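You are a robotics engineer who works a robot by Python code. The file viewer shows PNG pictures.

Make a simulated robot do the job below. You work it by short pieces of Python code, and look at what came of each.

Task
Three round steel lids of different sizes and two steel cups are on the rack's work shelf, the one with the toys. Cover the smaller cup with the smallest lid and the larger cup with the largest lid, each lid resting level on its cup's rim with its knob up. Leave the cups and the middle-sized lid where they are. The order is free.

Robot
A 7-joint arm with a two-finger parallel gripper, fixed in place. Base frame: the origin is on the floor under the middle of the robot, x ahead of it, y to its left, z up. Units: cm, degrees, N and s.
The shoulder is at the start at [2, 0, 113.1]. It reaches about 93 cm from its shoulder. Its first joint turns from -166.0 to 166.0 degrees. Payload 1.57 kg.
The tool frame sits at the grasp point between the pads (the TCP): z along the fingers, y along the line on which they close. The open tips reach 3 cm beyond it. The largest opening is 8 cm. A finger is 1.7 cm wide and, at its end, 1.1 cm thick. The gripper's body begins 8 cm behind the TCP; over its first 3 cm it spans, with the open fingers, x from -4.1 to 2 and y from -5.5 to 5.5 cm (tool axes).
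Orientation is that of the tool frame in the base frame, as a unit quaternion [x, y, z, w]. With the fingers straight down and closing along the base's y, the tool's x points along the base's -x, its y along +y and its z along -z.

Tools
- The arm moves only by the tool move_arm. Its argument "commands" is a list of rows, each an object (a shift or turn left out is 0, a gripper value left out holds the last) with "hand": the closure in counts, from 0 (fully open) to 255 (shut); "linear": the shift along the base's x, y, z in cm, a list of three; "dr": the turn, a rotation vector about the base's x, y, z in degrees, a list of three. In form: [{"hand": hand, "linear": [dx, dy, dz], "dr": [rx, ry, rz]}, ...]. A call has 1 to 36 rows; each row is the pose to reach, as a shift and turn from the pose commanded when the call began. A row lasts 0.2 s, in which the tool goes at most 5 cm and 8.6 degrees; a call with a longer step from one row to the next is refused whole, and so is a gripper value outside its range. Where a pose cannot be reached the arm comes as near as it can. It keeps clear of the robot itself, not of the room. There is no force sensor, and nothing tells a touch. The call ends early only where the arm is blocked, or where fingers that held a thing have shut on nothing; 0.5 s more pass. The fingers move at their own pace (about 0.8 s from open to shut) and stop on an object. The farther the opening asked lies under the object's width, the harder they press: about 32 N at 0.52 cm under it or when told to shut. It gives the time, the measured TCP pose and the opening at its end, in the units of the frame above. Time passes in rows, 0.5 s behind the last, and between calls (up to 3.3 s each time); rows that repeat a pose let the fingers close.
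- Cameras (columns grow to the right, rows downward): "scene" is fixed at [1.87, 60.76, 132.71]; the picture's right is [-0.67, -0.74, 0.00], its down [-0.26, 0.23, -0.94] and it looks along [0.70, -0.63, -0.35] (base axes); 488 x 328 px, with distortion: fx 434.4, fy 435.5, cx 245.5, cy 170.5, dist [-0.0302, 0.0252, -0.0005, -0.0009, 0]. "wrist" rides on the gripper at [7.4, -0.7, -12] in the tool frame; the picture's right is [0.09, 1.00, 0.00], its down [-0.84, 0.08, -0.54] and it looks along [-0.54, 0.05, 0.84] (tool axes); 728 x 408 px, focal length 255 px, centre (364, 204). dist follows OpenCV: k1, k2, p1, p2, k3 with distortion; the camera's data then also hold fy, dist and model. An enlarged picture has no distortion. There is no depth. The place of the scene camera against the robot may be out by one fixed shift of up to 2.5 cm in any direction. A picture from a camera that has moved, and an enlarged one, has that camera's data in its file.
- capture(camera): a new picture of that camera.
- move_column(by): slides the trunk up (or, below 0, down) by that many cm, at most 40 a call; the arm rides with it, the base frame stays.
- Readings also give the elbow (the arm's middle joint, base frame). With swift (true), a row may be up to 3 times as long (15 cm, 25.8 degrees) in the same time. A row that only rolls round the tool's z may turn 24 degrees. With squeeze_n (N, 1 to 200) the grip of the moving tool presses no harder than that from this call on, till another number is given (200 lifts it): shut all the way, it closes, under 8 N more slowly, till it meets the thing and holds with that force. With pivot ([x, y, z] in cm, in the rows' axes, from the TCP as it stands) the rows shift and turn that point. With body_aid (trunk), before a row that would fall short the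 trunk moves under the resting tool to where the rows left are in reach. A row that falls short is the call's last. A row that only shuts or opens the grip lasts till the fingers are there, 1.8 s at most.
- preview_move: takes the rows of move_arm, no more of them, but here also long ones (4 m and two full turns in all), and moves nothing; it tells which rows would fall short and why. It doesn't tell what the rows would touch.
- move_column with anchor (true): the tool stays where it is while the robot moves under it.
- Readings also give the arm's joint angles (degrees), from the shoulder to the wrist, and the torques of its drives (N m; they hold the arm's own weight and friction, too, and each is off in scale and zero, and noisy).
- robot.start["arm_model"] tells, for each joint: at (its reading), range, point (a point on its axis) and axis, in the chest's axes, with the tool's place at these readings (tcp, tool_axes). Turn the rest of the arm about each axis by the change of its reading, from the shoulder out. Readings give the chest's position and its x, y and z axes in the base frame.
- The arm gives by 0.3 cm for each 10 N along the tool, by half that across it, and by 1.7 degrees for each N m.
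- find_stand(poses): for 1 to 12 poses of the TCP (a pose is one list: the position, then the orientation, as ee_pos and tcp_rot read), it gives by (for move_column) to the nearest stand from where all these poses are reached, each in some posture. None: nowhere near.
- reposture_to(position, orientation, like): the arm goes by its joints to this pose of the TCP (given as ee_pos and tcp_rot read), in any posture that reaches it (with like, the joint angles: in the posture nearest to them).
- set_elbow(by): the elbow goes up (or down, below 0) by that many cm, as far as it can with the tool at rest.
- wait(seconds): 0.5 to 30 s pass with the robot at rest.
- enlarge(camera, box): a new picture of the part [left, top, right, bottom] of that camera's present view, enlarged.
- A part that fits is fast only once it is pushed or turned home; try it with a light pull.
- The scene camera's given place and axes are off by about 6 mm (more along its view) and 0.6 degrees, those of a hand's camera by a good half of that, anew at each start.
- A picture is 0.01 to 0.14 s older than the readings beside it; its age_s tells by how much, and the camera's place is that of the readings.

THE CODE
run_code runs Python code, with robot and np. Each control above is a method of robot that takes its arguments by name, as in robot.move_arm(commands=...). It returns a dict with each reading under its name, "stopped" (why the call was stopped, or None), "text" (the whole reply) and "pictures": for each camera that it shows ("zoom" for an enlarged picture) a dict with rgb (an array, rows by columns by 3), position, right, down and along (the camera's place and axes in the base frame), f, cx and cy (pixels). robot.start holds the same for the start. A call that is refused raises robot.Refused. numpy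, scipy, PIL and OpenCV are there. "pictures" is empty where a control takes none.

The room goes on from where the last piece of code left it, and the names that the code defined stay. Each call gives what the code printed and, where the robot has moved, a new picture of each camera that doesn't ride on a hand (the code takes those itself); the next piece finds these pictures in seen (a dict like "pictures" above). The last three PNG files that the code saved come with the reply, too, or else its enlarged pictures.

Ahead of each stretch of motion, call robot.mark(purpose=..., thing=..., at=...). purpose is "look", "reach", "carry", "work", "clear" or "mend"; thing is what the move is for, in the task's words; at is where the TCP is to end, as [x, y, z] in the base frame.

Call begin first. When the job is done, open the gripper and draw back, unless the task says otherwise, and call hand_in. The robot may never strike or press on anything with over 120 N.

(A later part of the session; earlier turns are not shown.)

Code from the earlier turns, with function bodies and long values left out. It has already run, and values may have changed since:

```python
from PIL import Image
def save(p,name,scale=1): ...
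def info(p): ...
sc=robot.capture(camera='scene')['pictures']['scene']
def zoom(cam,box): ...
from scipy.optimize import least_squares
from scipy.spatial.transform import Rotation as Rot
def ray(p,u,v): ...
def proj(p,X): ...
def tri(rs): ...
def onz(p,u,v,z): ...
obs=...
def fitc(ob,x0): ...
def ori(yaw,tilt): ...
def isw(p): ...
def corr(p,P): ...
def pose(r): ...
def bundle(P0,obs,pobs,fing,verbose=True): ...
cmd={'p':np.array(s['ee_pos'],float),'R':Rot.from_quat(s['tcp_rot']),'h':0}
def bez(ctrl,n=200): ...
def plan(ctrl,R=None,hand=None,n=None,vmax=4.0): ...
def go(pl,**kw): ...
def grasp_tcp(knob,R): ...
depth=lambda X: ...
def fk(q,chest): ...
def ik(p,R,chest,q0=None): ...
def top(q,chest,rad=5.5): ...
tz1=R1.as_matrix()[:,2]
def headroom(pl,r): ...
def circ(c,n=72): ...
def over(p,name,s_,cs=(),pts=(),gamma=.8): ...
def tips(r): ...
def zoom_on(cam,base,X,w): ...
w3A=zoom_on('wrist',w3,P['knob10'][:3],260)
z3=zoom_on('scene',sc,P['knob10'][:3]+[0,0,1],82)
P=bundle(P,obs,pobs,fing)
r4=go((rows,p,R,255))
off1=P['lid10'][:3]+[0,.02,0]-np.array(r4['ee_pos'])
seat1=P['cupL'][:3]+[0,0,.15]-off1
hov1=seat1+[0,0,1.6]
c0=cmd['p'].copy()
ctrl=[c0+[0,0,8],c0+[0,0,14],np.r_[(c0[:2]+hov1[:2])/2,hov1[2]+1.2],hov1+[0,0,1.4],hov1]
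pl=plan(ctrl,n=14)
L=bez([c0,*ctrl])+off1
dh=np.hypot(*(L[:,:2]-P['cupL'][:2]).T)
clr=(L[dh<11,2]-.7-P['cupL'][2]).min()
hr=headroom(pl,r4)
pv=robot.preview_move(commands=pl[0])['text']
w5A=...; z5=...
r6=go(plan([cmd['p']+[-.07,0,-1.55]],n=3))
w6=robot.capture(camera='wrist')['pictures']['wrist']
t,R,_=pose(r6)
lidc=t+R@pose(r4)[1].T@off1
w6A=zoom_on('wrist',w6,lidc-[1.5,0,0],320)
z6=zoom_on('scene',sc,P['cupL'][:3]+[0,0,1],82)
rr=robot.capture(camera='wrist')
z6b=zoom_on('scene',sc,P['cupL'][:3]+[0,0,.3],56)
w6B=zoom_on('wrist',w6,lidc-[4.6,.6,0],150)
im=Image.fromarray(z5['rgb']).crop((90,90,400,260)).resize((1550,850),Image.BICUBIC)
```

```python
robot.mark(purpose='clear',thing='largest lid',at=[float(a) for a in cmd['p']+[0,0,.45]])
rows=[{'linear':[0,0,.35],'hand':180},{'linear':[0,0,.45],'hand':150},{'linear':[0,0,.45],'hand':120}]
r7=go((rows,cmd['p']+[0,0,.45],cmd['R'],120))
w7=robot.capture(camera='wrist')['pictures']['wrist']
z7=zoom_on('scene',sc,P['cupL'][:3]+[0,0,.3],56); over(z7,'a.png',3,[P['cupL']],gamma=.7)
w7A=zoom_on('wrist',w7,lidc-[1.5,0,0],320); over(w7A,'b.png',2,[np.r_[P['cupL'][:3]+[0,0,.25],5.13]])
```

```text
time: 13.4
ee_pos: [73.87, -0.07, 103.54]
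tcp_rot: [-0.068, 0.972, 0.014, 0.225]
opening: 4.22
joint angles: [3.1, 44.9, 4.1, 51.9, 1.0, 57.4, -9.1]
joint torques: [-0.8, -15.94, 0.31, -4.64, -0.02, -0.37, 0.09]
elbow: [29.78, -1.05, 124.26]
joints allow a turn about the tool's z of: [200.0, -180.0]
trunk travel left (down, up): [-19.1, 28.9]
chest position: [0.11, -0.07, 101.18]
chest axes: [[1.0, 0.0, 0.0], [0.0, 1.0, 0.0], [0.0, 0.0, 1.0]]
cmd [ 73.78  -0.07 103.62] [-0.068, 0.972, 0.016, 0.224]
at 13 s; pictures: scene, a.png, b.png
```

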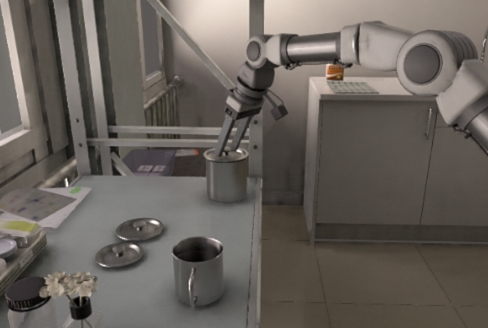

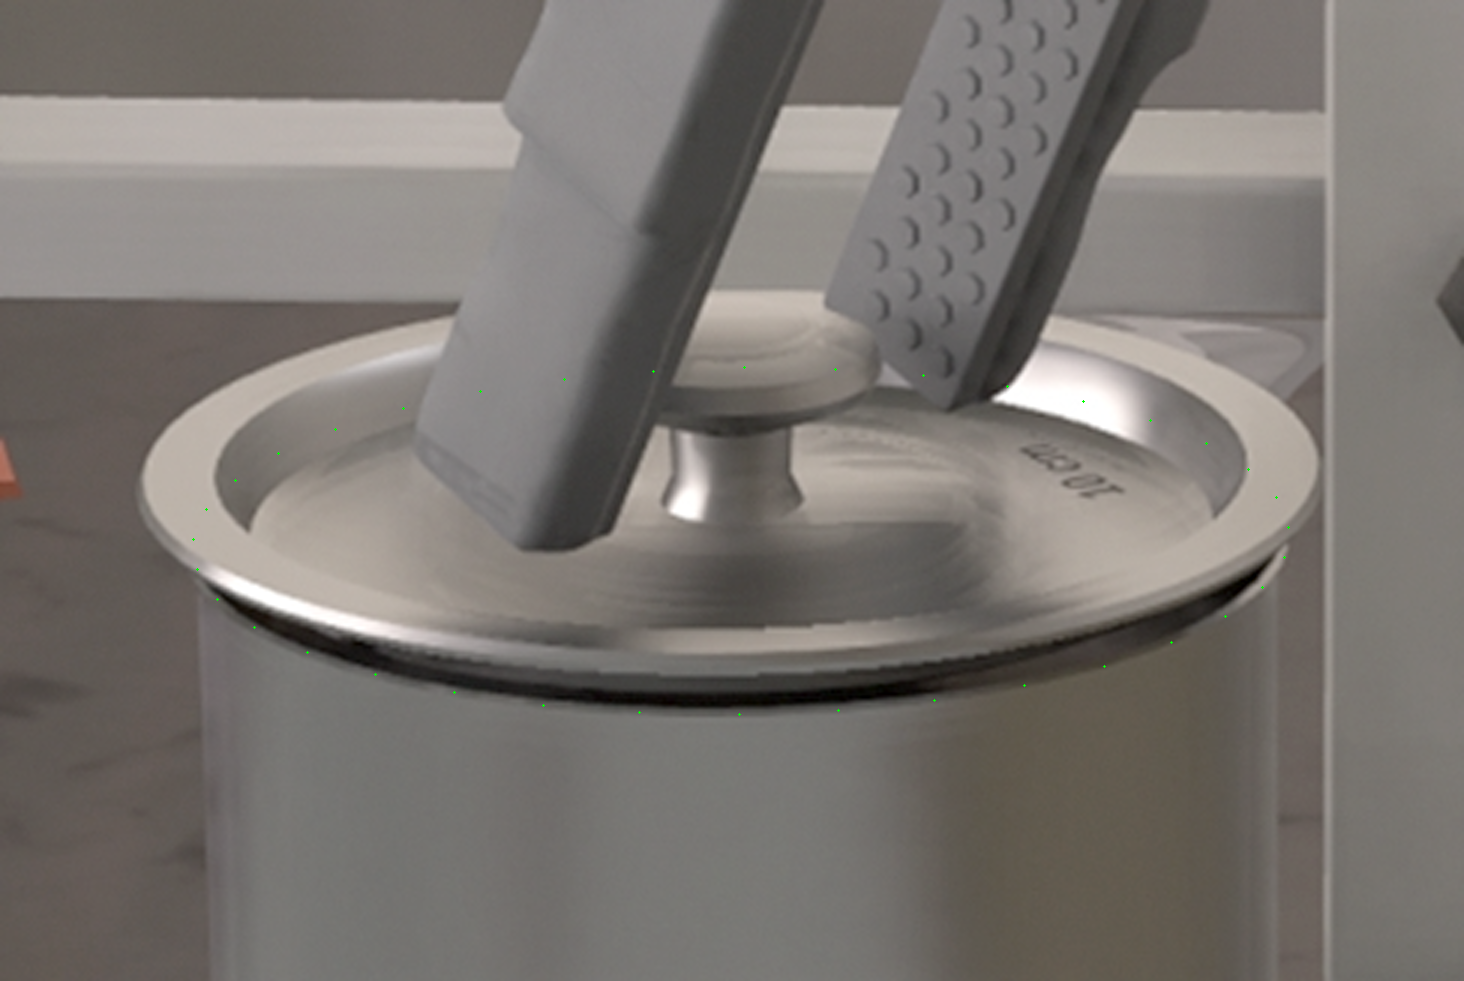

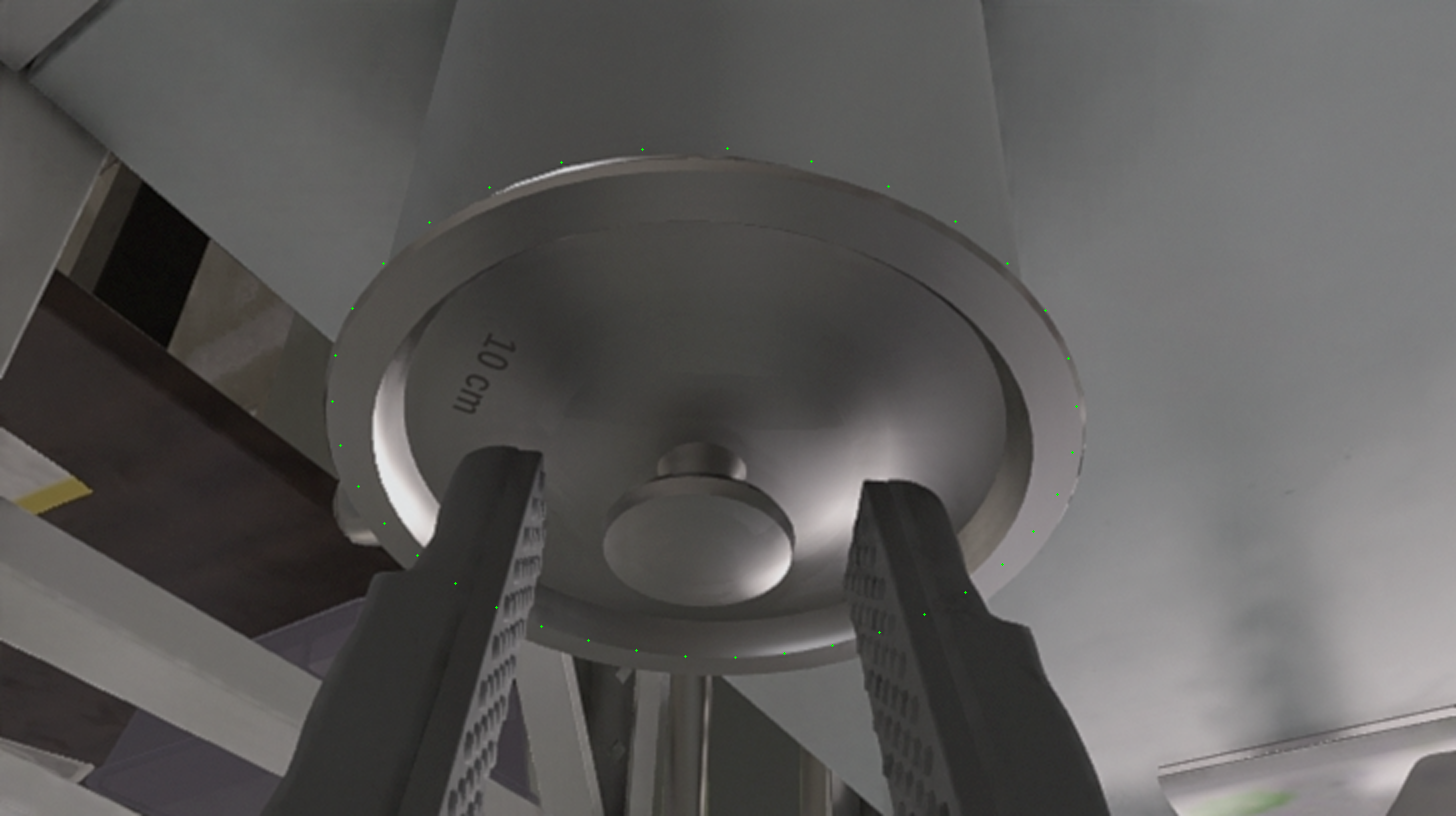

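```python
def fit3(ob,x0,r=None):
    def res(x):
        n=np.array([x[3],x[4],1.]);n/=np.linalg.norm(n);out=[]
        for p,s_,pts in ob:
            q=corr(p,P)
            for u,v in pts:
                o,d=ray(q,(u+.5)/s_-.5,(v+.5)/s_-.5); X=o+d*((x[:3]-o)@n)/(d@n); out.append(np.linalg.norm(X-x[:3])-x[5])
        if r: out.append(10*(x[5]-r))
        return out
    o=least_squares(res,[*x0[:3],0,0,x0[3]]); x=o.x
    print('c',x[:3],'tilt',np.degrees(x[3:5]),'r',round(x[5],2),'rms',np.std(o.fun).round(3)); return x
a=(z7,3,[(216,482),(235,440),(300,398),(380,369),(430,356),(1060,343),(1130,364),(1200,397),(1240,435),(1248,460),(1215,516),(1100,580),(950,616),(800,628),(650,628),(500,615),(350,579),(252,532)])
b=(w7A,2,[(372,425),(385,362),(425,303),(490,258),(580,229),(690,219),(800,232),(890,264),(970,320),(1020,390),(1033,450),(1020,510),(990,553),(820,648),(720,658),(620,651),(550,632),(410,535),(382,485)])
fit3([a,b],[75,0.1,100.4,4.5]); fit3([a],[75,0.1,100.4,4.5],4.48); fit3([b],[75,0.1,100.4,4.5],4.48)
print('cup'); fit3(obs['cupL']+[(w5A,2,[(400,240),(470,163),(560,115),(690,94),(800,107),(900,148),(980,208),(1030,285)])],P['cupL'])
print('lid on shelf'); fit3([(z3,2.5,[(306,575),(320,535),(370,484),(450,445),(620,417),(700,416),(800,427),(880,452),(935,493),(948,530),(925,585),(850,642),(720,686),(600,697),(480,690),(380,660),(325,620)]),(w3A,2,[(382,280),(400,200),(460,122),(560,68),(720,42),(870,64),(980,128),(1050,208),(1079,305),(1055,400),(900,519),(800,541),(730,544),(640,534),(540,499),(400,365)])],[71.7,14.3,90.7,4.5])
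```

```text
c [ 75.     0.11 100.4 ] tilt [ 0.4  -0.25] r 4.55 rms 0.061
c [ 74.67   0.38 100.54] tilt [0.43 0.02] r 4.48 rms 0.047
c [ 74.79   0.08 100.58] tilt [-0.33  0.05] r 4.48 rms 0.024
cup
c [74.98  0.11 99.79] tilt [-0.28 -0.42] r 4.81 rms 0.062
lid on shelf
c [71.75 14.27 90.66] tilt [0.1  0.11] r 4.54 rms 0.038
at 13 s; pictures: none, as the robot has not moved
```

```python
R2=ori(32,26); tz2=R2.as_matrix()[:,2]
g2=grasp_tcp(P['knob8'],R2); pre2=g2-tz2*3.2
c0=cmd['p'].copy()
ctrl=[c0-tz1*5,c0-tz1*5+[0,1,0],np.array([68,15,104.]),pre2-tz2*5,pre2]
pl=plan(ctrl,R2,hand=115,n=16)
hr=headroom(pl,r7); pv=robot.preview_move(commands=pl[0])['text']
print(np.array([c0+r['linear'] for r in pl[0]])[:8],hr,pv)
if hr.max()<131.8 and 'every row' in pv:
    robot.mark(purpose='reach',thing='smallest lid',at=[float(a) for a in g2])
    r8=go(pl)
    w8=robot.capture(camera='wrist')['pictures']['wrist']; save(w8,'w8.png',2)
    w8A=zoom_on('wrist',w8,P['knob8'][:3],260); z8=zoom_on('scene',sc,P['knob8'][:3]+[0,0,1],82)
    over(w8A,'a.png',2,[P['lid8'],P['knob8']],tips(r8)); over(z8,'b.png',2.5,[P['lid8'],P['knob8']],tips(r8))
```

```text
[[ 73.6   -0.09 103.99]
 [ 73.08  -0.06 105.03]
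 [ 72.18   0.74 106.3 ]
 [ 71.26   2.86 106.59]
 [ 70.4    5.49 106.28]
 [ 69.53   8.41 105.69]
 [ 68.63  11.51 104.95]
 [ 67.73  14.71 104.1 ]] [128.36 129.31 130.52 130.97 130.85 130.58 130.25 129.92 129.57 129.2
 128.79 128.32 127.8  127.2  126.65 126.41] every row is in reach
time: 17.0
ee_pos: [64.76, 30.5, 96.34]
tcp_rot: [-0.268, 0.937, 0.061, 0.217]
opening: 4.22
joint angles: [-19.7, 42.8, 9.4, 68.2, -5.0, 43.4, -4.0]
joint torques: [-0.98, -15.53, 0.74, -4.59, -0.02, -0.42, 0.14]
elbow: [27.43, 9.54, 125.36]
joints allow a turn about the tool's z of: [200.0, -190.0]
trunk travel left (down, up): [-19.1, 28.9]
chest position: [0.11, -0.07, 101.19]
chest axes: [[1.0, 0.0, 0.0], [0.0, 1.0, -0.0001], [0.0, 0.0001, 1.0]]
cmd [64.68 30.57 96.62] [-0.269, 0.937, 0.062, 0.216]
at 17 s; pictures: scene, w8.png, a.png, b.png
```

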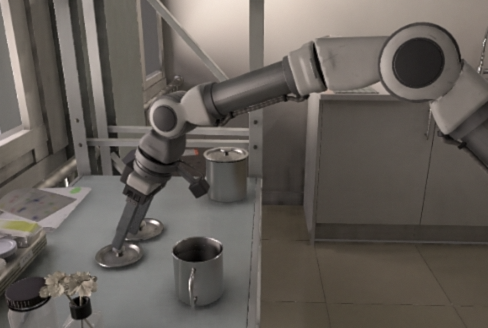

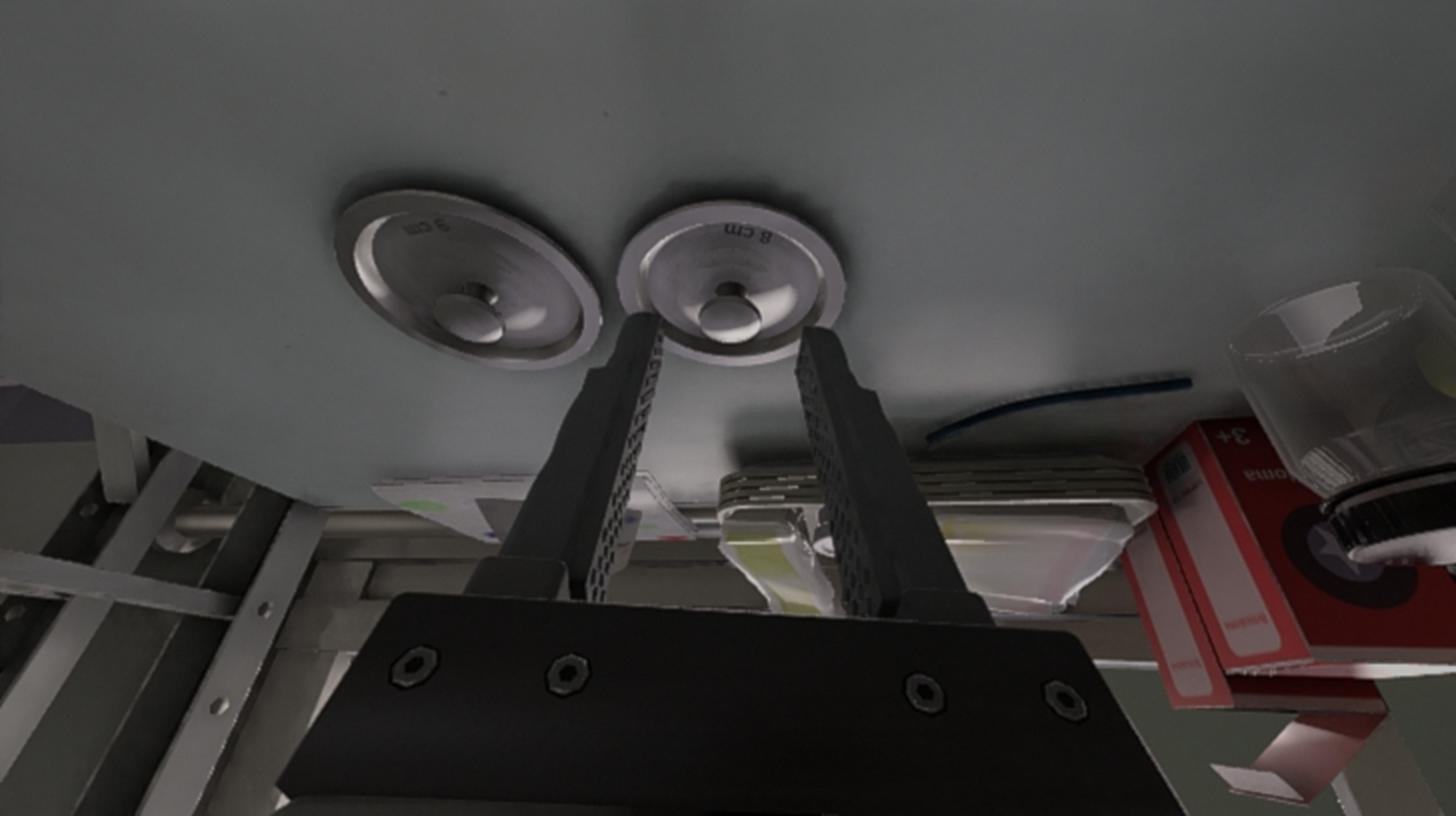

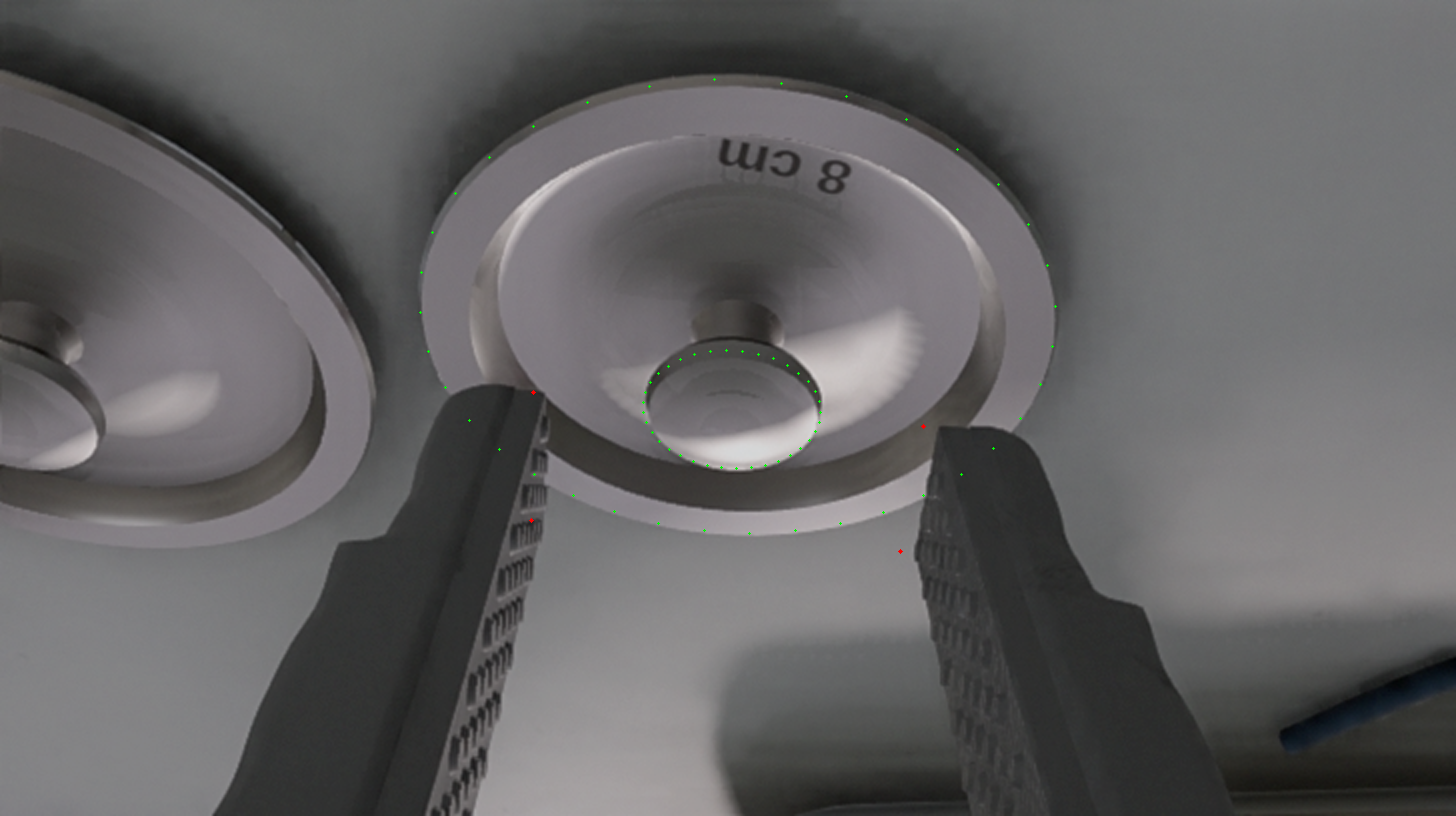

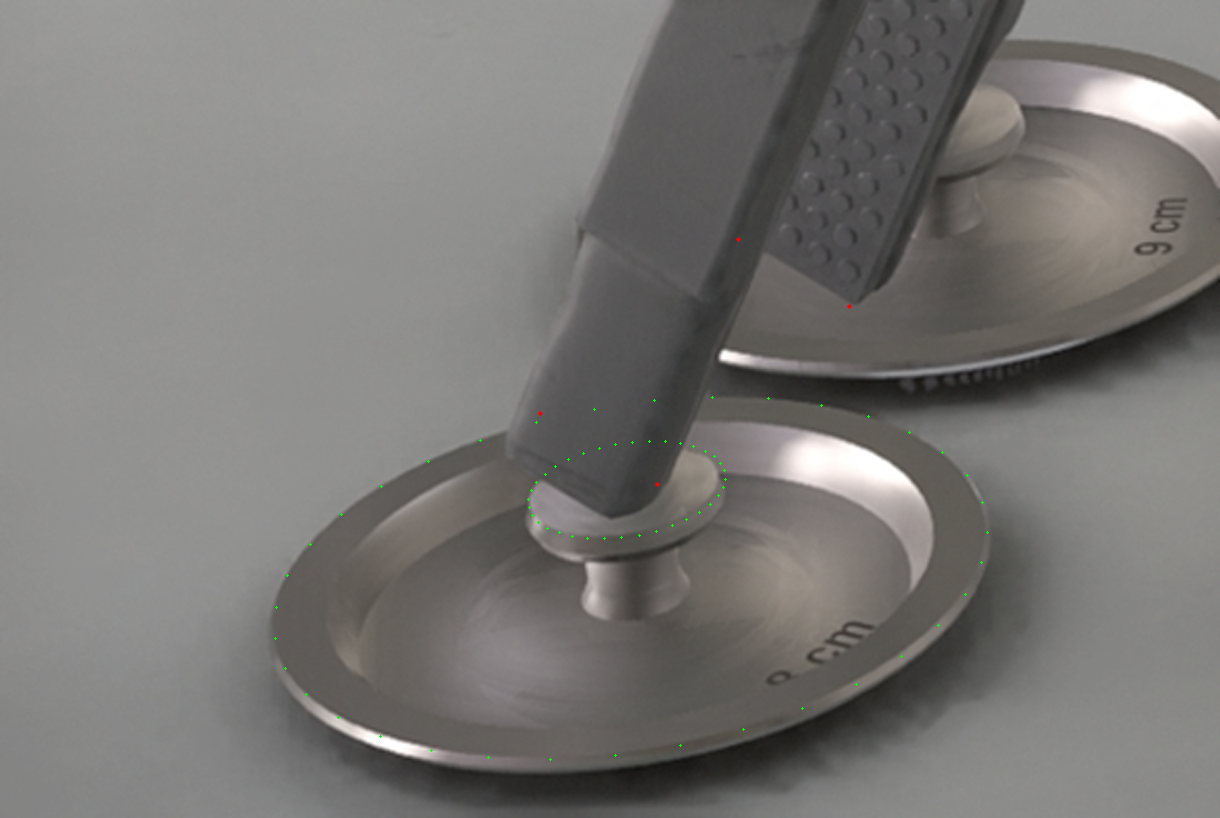

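```python
rows,p,R,h=plan([g2+[.05,0,.1]],R2,hand=135,n=4)
rows.append({**rows[-1],'hand':255})
r9=go((rows,p,R,255))
w9=robot.capture(camera='wrist')['pictures']['wrist']
w9A=zoom_on('wrist',w9,P['lid8'][:3]-[.6,.3,0],260); z9=zoom_on('scene',sc,P['knob8'][:3]+[0,0,1],82)
over(w9A,'a.png',2,[P['lid8'],P['knob8']],tips(r9)); over(z9,'b.png',2.5,[P['lid8'],P['knob8']],tips(r9))
```

```text
time: 18.9
ee_pos: [65.92, 31.21, 93.77]
tcp_rot: [-0.268, 0.937, 0.061, 0.217]
opening: 2.15
joint angles: [-20.3, 46.8, 9.1, 65.4, -5.4, 42.2, -3.8]
joint torques: [-0.82, -16.14, 0.66, -4.6, -0.02, -0.35, 0.08]
elbow: [28.58, 10.34, 123.46]
joints allow a turn about the tool's z of: [200.0, -190.0]
trunk travel left (down, up): [-19.1, 28.9]
chest position: [0.11, -0.07, 101.19]
chest axes: [[1.0, 0.0, 0.0], [0.0, 1.0, 0.0], [0.0, 0.0, 1.0]]
cmd [65.92 31.31 93.85] [-0.269, 0.937, 0.062, 0.216]
at 19 s; pictures: scene, a.png, b.png
```

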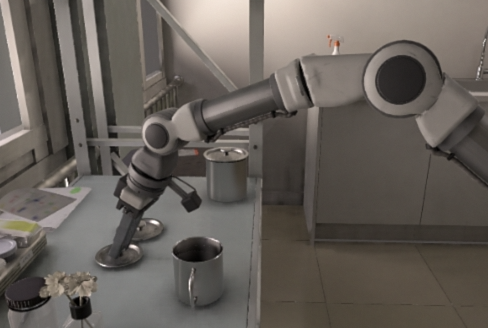

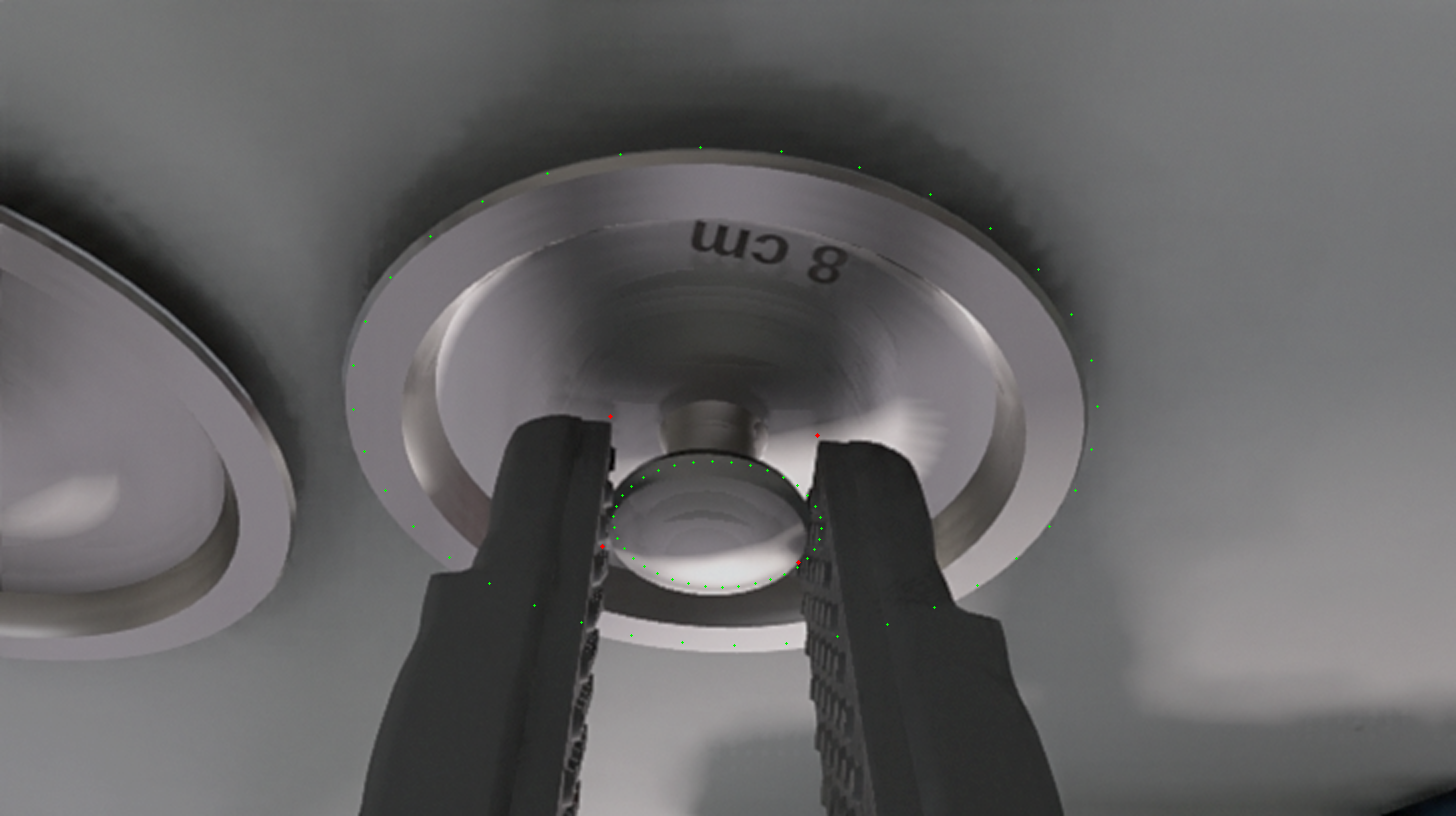

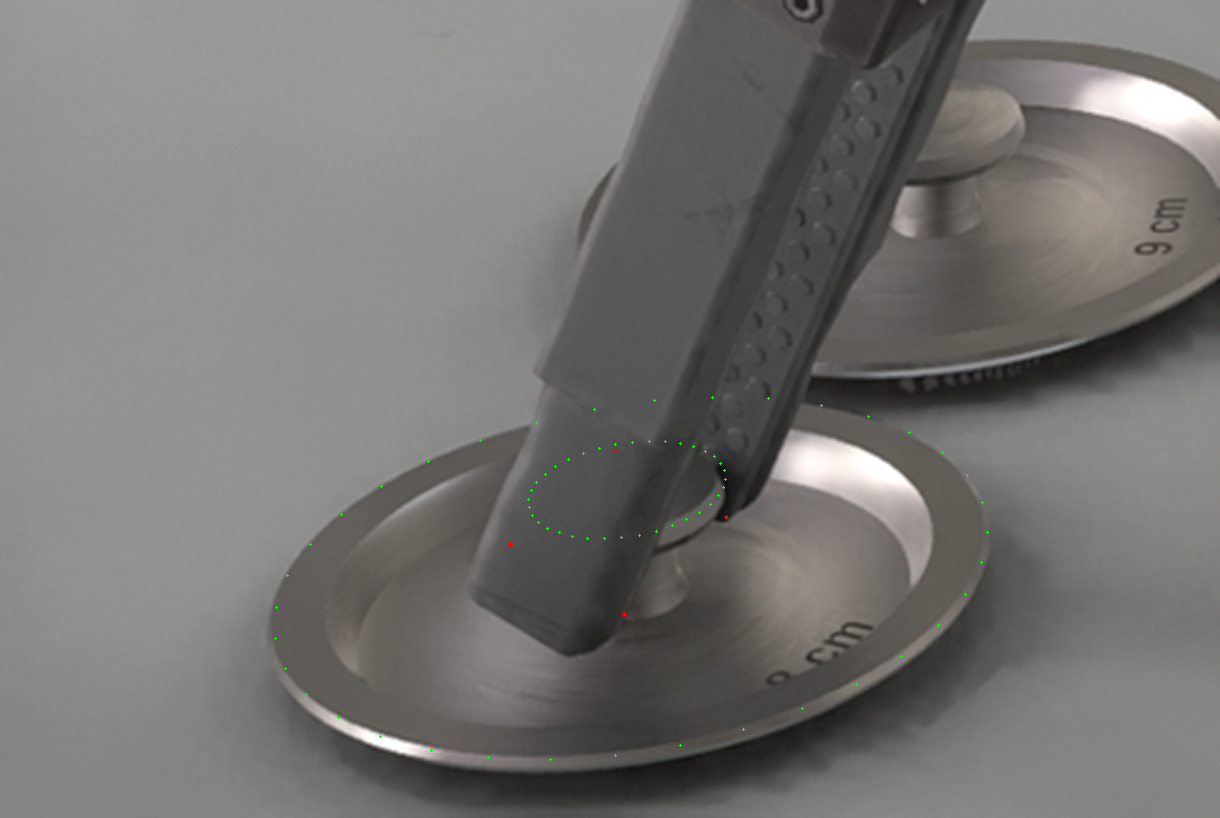

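```python
off2=np.array([.9,.57,-3.1])
seat2=P['cupS'][:3]+[0,0,.6]-off2; hov2=seat2+[0,0,1.2]
c0=cmd['p'].copy()
ctrl=[c0+[0,0,6],c0+[-2,-.5,10.5],np.r_[(c0[:2]+2*hov2[:2])/3,hov2[2]+1.4],hov2+[0,0,1.5],hov2]
pl=plan(ctrl,n=14)
L=bez([c0,*ctrl])+off2; dh=np.hypot(*(L[:,:2]-P['cupS'][:2]).T)
clr=(L[dh<9,2]-.7-P['cupS'][2]).min(); hr=headroom(pl,r9); pv=robot.preview_move(commands=pl[0])['text']
print(seat2,clr,hr,pv)
if clr>.9 and hr.max()<131.5 and 'every row' in pv:
    robot.mark(purpose='carry',thing='smallest lid',at=[float(a) for a in seat2])
    r10=go(pl)
    w10=robot.capture(camera='wrist')['pictures']['wrist']
    t,R,_=pose(r10); lidc=t+R@pose(r9)[1].T@off2; print('lid centre',lidc)
    w10A=zoom_on('wrist',w10,lidc-[1.2,.7,0],280); z10=zoom_on('scene',sc,P['cupS'][:3]+[0,0,1],82)
    over(w10A,'a.png',2,[np.r_[lidc,4.14],P['cupS']],tips(r10)); over(z10,'b.png',2.5,[np.r_[lidc,4.14],P['cupS']],tips(r10))
```

```text
[ 47.87  27.   101.54] 1.0999999999999943 [124.72 125.32 126.23 127.44 128.74 129.81 130.41 130.53 130.25 129.69
 128.94 128.15 127.36 126.99] every row is in reach
time: 20.9
ee_pos: [56.71, 29.17, 103.34]
tcp_rot: [-0.268, 0.936, 0.061, 0.22]
opening: 0.01
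joint angles: [-20.1, 26.2, 10.1, 84.3, -4.1, 43.5, -1.5]
joint torques: [-1.27, -12.03, 0.56, -4.65, -0.03, -0.29, 0.14]
elbow: [19.74, 7.1, 132.2]
joints allow a turn about the tool's z of: [210.0, -200.0]
trunk travel left (down, up): [-19.2, 28.8]
chest position: [0.11, -0.07, 101.18]
chest axes: [[1.0, 0.0, 0.0001], [0.0, 1.0, 0.0], [-0.0001, 0.0, 1.0]]
stopped in row 9: the held thing left the tool; the commanded pose is now the measured one
cmd [ 47.87  27.   102.74] [-0.269, 0.937, 0.062, 0.216]
lid centre [ 57.63  29.75 100.25]
at 21 s; pictures: scene, a.png, b.png
```

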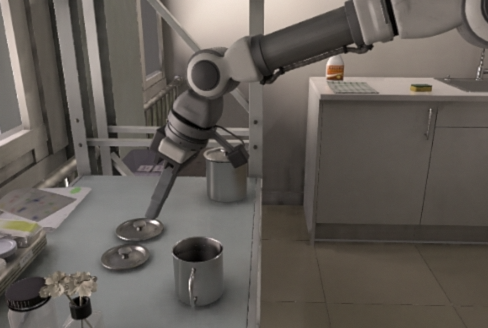

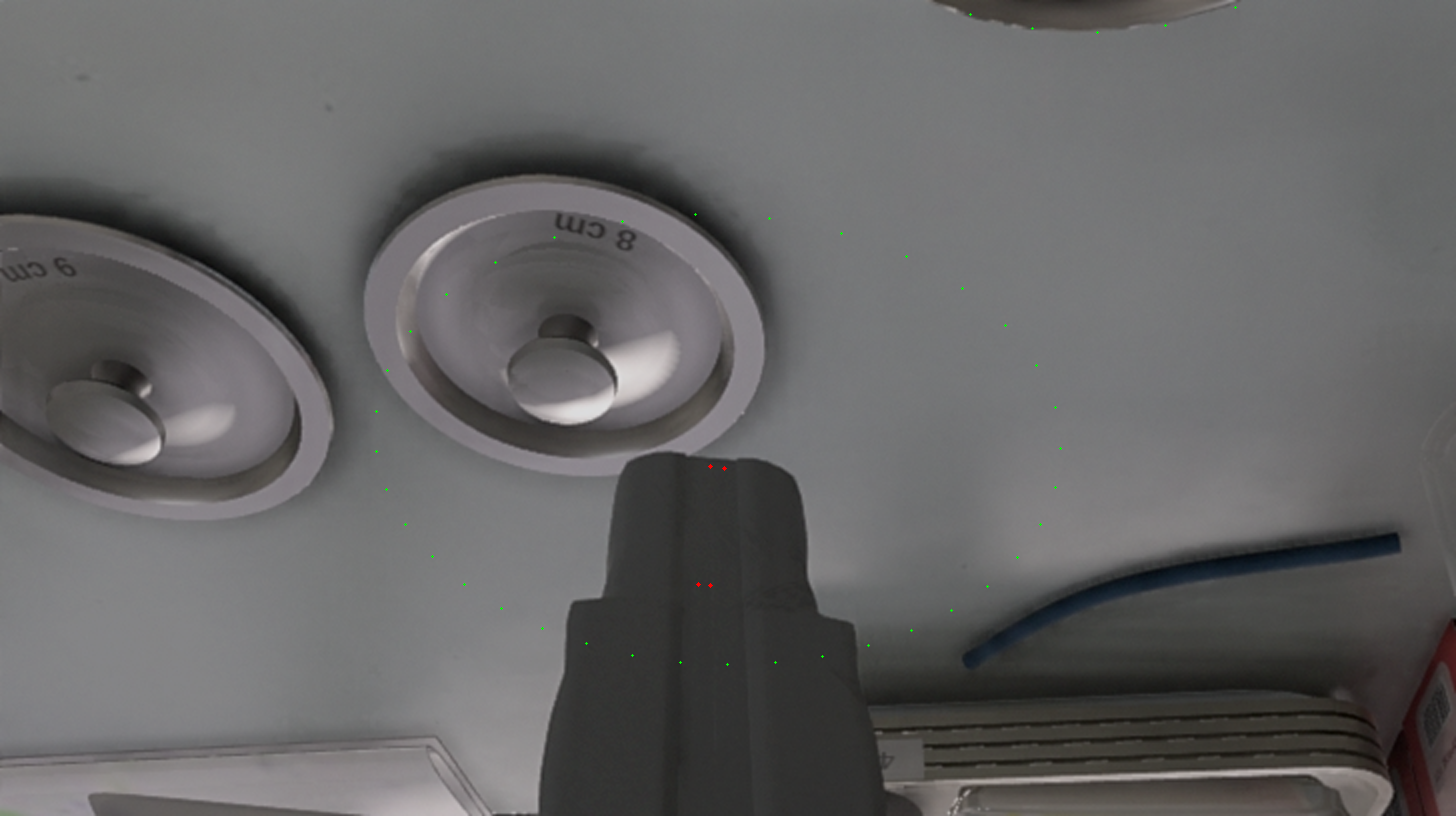

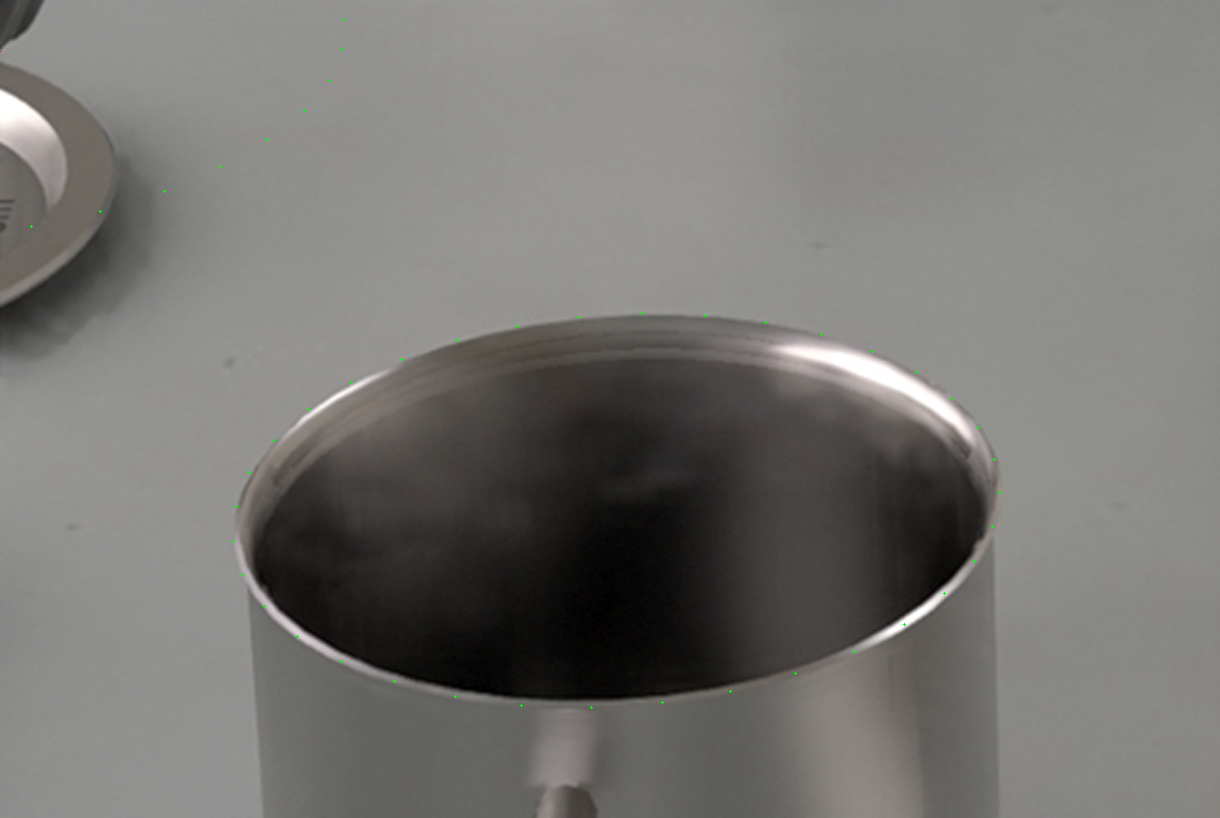

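```python
cmd.update(p=np.array(r10['ee_pos'],float),R=Rot.from_quat(r10['tcp_rot']),h=255)
def fitz(p,s_,pts,z):
    Q=np.array([onz(corr(p,P),(u+.5)/s_-.5,(v+.5)/s_-.5,z)[:2] for u,v in pts])
    o=least_squares(lambda c:np.hypot(*(Q-c[:2]).T)-c[2],[*Q.mean(0),2]); return o.x
print(fitz(w10A,2,[(365,310),(385,250),(450,200),(545,181),(640,201),(720,256),(764,345),(745,412),(690,455),(590,476),(490,458),(400,396)],P['lid8'][2]))
k=fitz(w10A,2,[(509,380),(525,356),(560,347),(598,360),(617,388),(603,414),(568,425),(528,411)],P['knob8'][2]); print(k)
K8=np.r_[k[:2],P['knob8'][2:]]; L8=np.r_[k[:2],P['lid8'][2:]]
z11=zoom('scene',[90,195,215,279]); over(z11,'a.png',2.5,[K8,L8])
R3=ori(29,14); tz3=R3.as_matrix()[:,2]
g3=K8[:3]-[0,0,.28]-tz3*2.2; pre3=g3-tz3*3
print('g3',g3,'lowest corner',(g3+R3.as_matrix()@[.83,0,2.98]))
rv=[float(a) for a in np.degrees((R3*cmd['R'].inv()).as_rotvec())]
o3=L8[:3]-g3; hv=P['cupS'][:3]+[0,0,1.7]-o3
pts=[pre3,g3,g3+[-.6,-.2,4],g3+[-3,-.8,8],g3+[-8,-2,9.3],hv]
print(robot.preview_move(commands=[{'linear':[float(a) for a in p-cmd['p']],'dr':rv} for p in pts])['text'])
q=r10['joint angles'];ch=np.array(r10['chest position'])
for p in pts:
    q,e=ik(p,R3,ch,q); print(q,round(e,2),round(top(q,ch,4.2),1))
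```

```text
[65.53 31.41  4.13]
[65.49 31.44  1.11]
g3 [65.02 31.18 93.64] lowest corner [64.95 31.14 90.55]
every row is in reach
[-21.89  51.02  10.1   49.93  -8.17  65.58   0.79] 0.0 126.0
[-21.98  53.65  10.1   49.87  -8.58  63.04   0.97] 0.0 124.1
[-22.14  51.07  10.1   48.    -8.12  67.46   0.76] 0.0 126.4
[-22.11  44.63  10.1   53.18  -7.46  68.7    1.32] 0.0 129.7
[-21.92  34.13  10.1   69.32  -6.51  63.05   2.86] 0.0 131.7
[-23.02  20.09  10.1   92.1   -5.18  54.19   5.61] 0.0 130.3
at 21 s; pictures: scene, a.png
```

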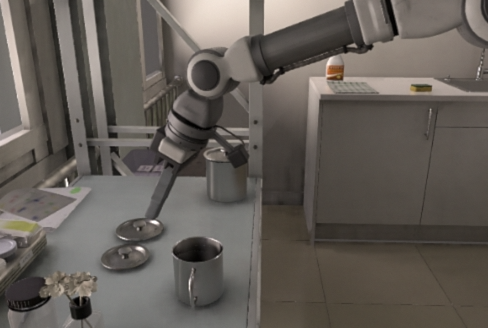

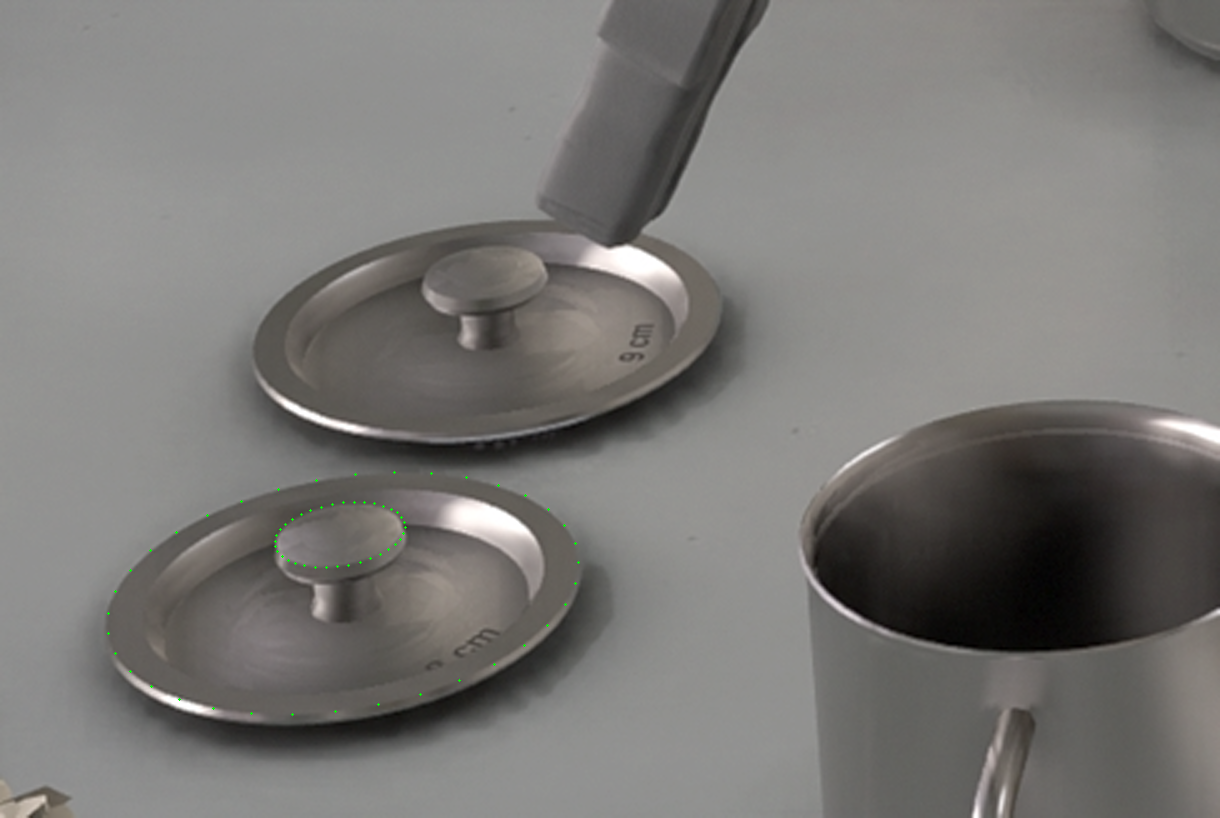

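```python
pl=plan([np.array([61,30.2,101.]),g3-tz3*6.5,g3-tz3*4,g3+[.02,0,.02]],R3,hand=128,n=11)
for i,row in enumerate(pl[0]): row['hand']=int(max(128,255-(i+1)*32))
hr=headroom(pl,r10); pv=robot.preview_move(commands=pl[0])['text']; print(hr,pv)
if hr.max()<131.8 and 'every row' in pv:
    robot.mark(purpose='mend',thing='smallest lid',at=[float(a) for a in g3])
    r11=go(pl)
    w11=robot.capture(camera='wrist')['pictures']['wrist']
    w11A=zoom_on('wrist',w11,L8[:3]-[.6,.3,0],260); z11=zoom_on('scene',sc,K8[:3]+[0,0,1],82)
    over(w11A,'a.png',2,[L8,K8],tips(r11)); over(z11,'b.png',2.5,[L8,K8],tips(r11))
```

```text
[130.34 130.31 130.19 129.89 129.28 128.31 127.13 125.97 125.   124.35
 124.09] every row is in reach
time: 23.6
ee_pos: [64.96, 31.16, 93.56]
tcp_rot: [-0.247, 0.961, 0.032, 0.117]
opening: 3.96
joint angles: [-23.0, 53.6, 7.4, 49.8, -5.9, 63.0, -0.2]
joint torques: [-1.08, -17.62, 0.39, -4.24, -0.12, -0.27, 0.13]
elbow: [30.58, 12.57, 119.63]
joints allow a turn about the tool's z of: [190.0, -190.0]
trunk travel left (down, up): [-19.2, 28.8]
chest position: [0.11, -0.07, 101.19]
chest axes: [[1.0, 0.0, 0.0001], [0.0, 1.0, 0.0], [-0.0001, 0.0, 1.0]]
cmd [65.04 31.18 93.66] [-0.249, 0.961, 0.031, 0.118]
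at 24 s; pictures: scene, a.png, b.png
```

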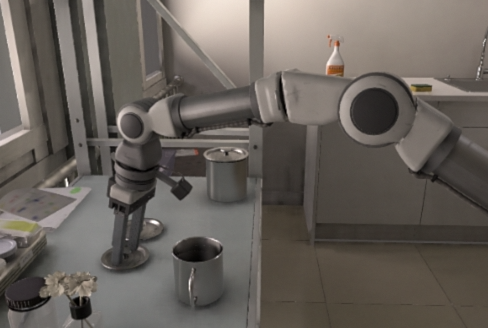

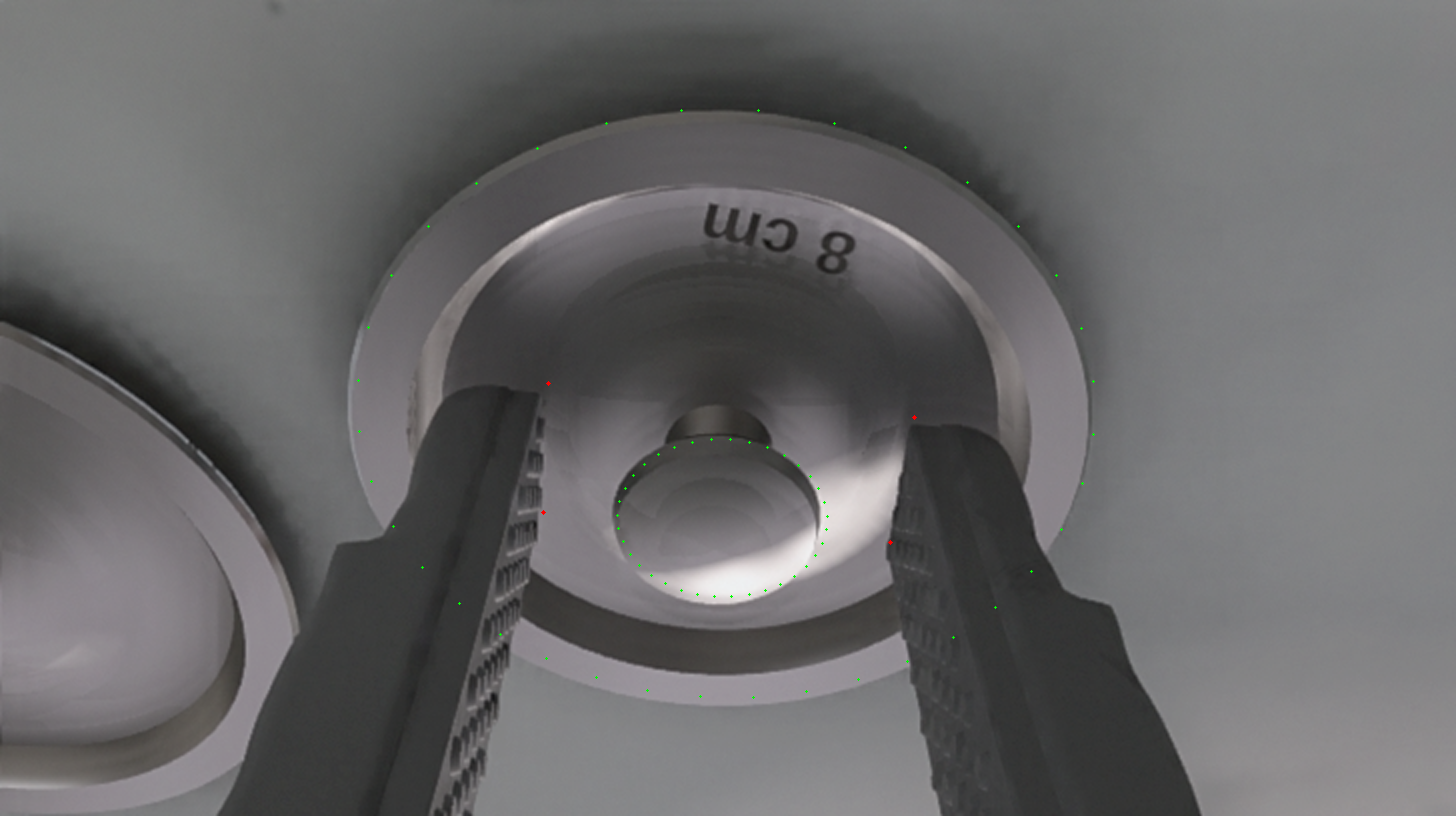

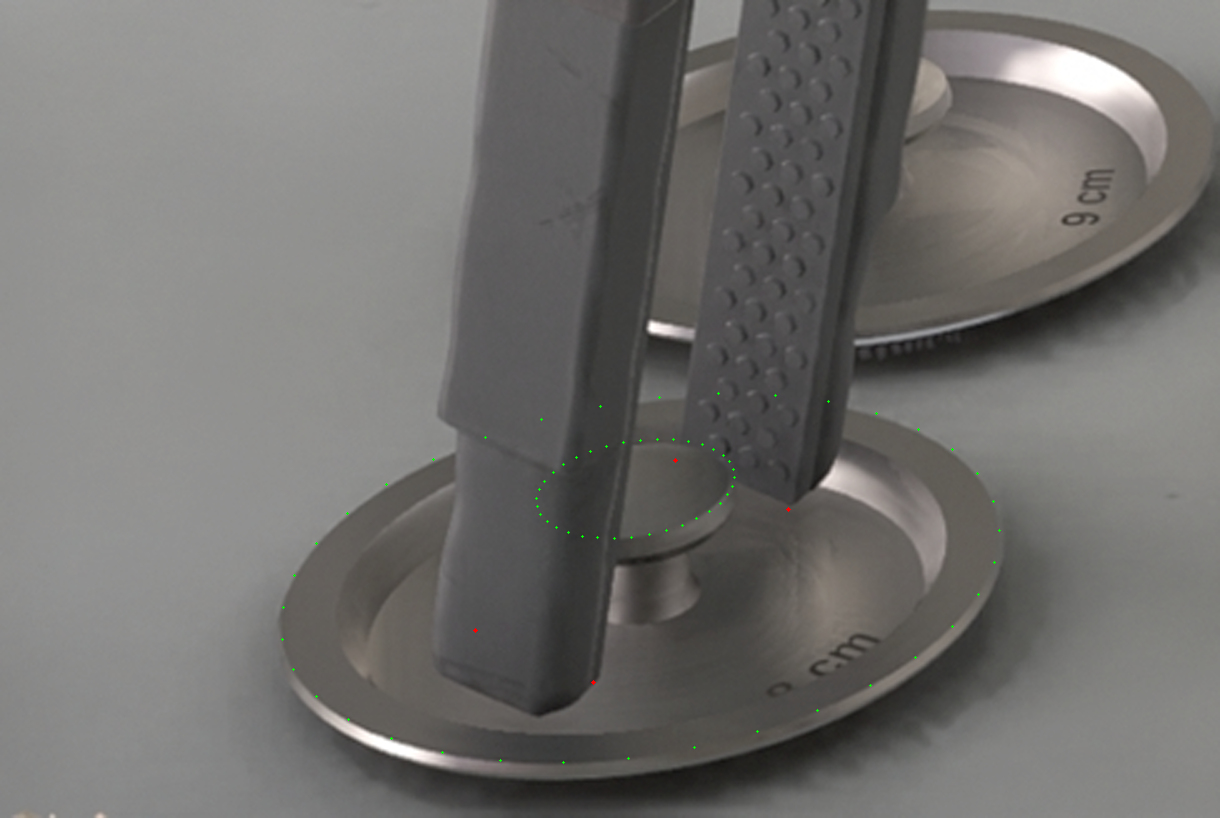

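```python
r12=go(([{'hand':255}],cmd['p'],cmd['R'],255),squeeze_n=10)
box=[234,85,494,231]
w12=zoom('wrist',box); over(w12,'a.png',2)
if 2.0<r12['opening']<2.6:
    off3=np.array([65.56,31.44,90.68])-np.array(r12['ee_pos']); seat3=P['cupS'][:3]+[0,0,.6]-off3
    robot.mark(purpose='carry',thing='smallest lid',at=[float(a) for a in seat3])
    r13=go(plan([cmd['p']+[0,0,1.5],cmd['p']+[-.3,-.1,2.5]],n=4))
    w13=zoom('wrist',box); over(w13,'b.png',2)
    lidc=np.array(r13['ee_pos'])+off3
    z13=zoom_on('scene',sc,lidc+[0,0,1],82); over(z13,'c.png',2.5,[np.r_[lidc,4.14]])
```

```text
time: 25.1
ee_pos: [64.96, 31.16, 93.56]
tcp_rot: [-0.247, 0.961, 0.032, 0.118]
opening: 2.21
joint angles: [-23.0, 53.5, 7.4, 49.9, -5.9, 62.9, -0.1]
joint torques: [-0.77, -17.35, 0.47, -4.37, -0.06, -0.2, 0.1]
elbow: [30.24, 12.7, 119.76]
joints allow a turn about the tool's z of: [190.0, -190.0]
trunk travel left (down, up): [-19.2, 28.8]
chest position: [0.11, -0.07, 101.19]
chest axes: [[1.0, 0.0, 0.0], [0.0, 1.0, 0.0], [0.0, 0.0, 1.0]]
cmd [65.04 31.18 93.66] [-0.249, 0.961, 0.031, 0.118]
time: 26.3
ee_pos: [64.65, 30.97, 96.1]
tcp_rot: [-0.247, 0.961, 0.032, 0.118]
opening: 2.18
joint angles: [-23.0, 52.1, 7.5, 48.3, -5.8, 65.9, -0.3]
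joint torques: [-0.72, -17.13, 0.46, -4.49, -0.06, -0.18, 0.08]
elbow: [30.04, 12.45, 120.65]
joints allow a turn about the tool's z of: [190.0, -180.0]
trunk travel left (down, up): [-19.2, 28.8]
chest position: [0.1, -0.07, 101.19]
chest axes: [[1.0, 0.0, 0.0001], [0.0, 1.0, 0.0], [-0.0001, 0.0, 1.0]]
cmd [64.74 31.08 96.16] [-0.249, 0.961, 0.031, 0.118]
at 26 s; pictures: scene, a.png, b.png, c.png
```

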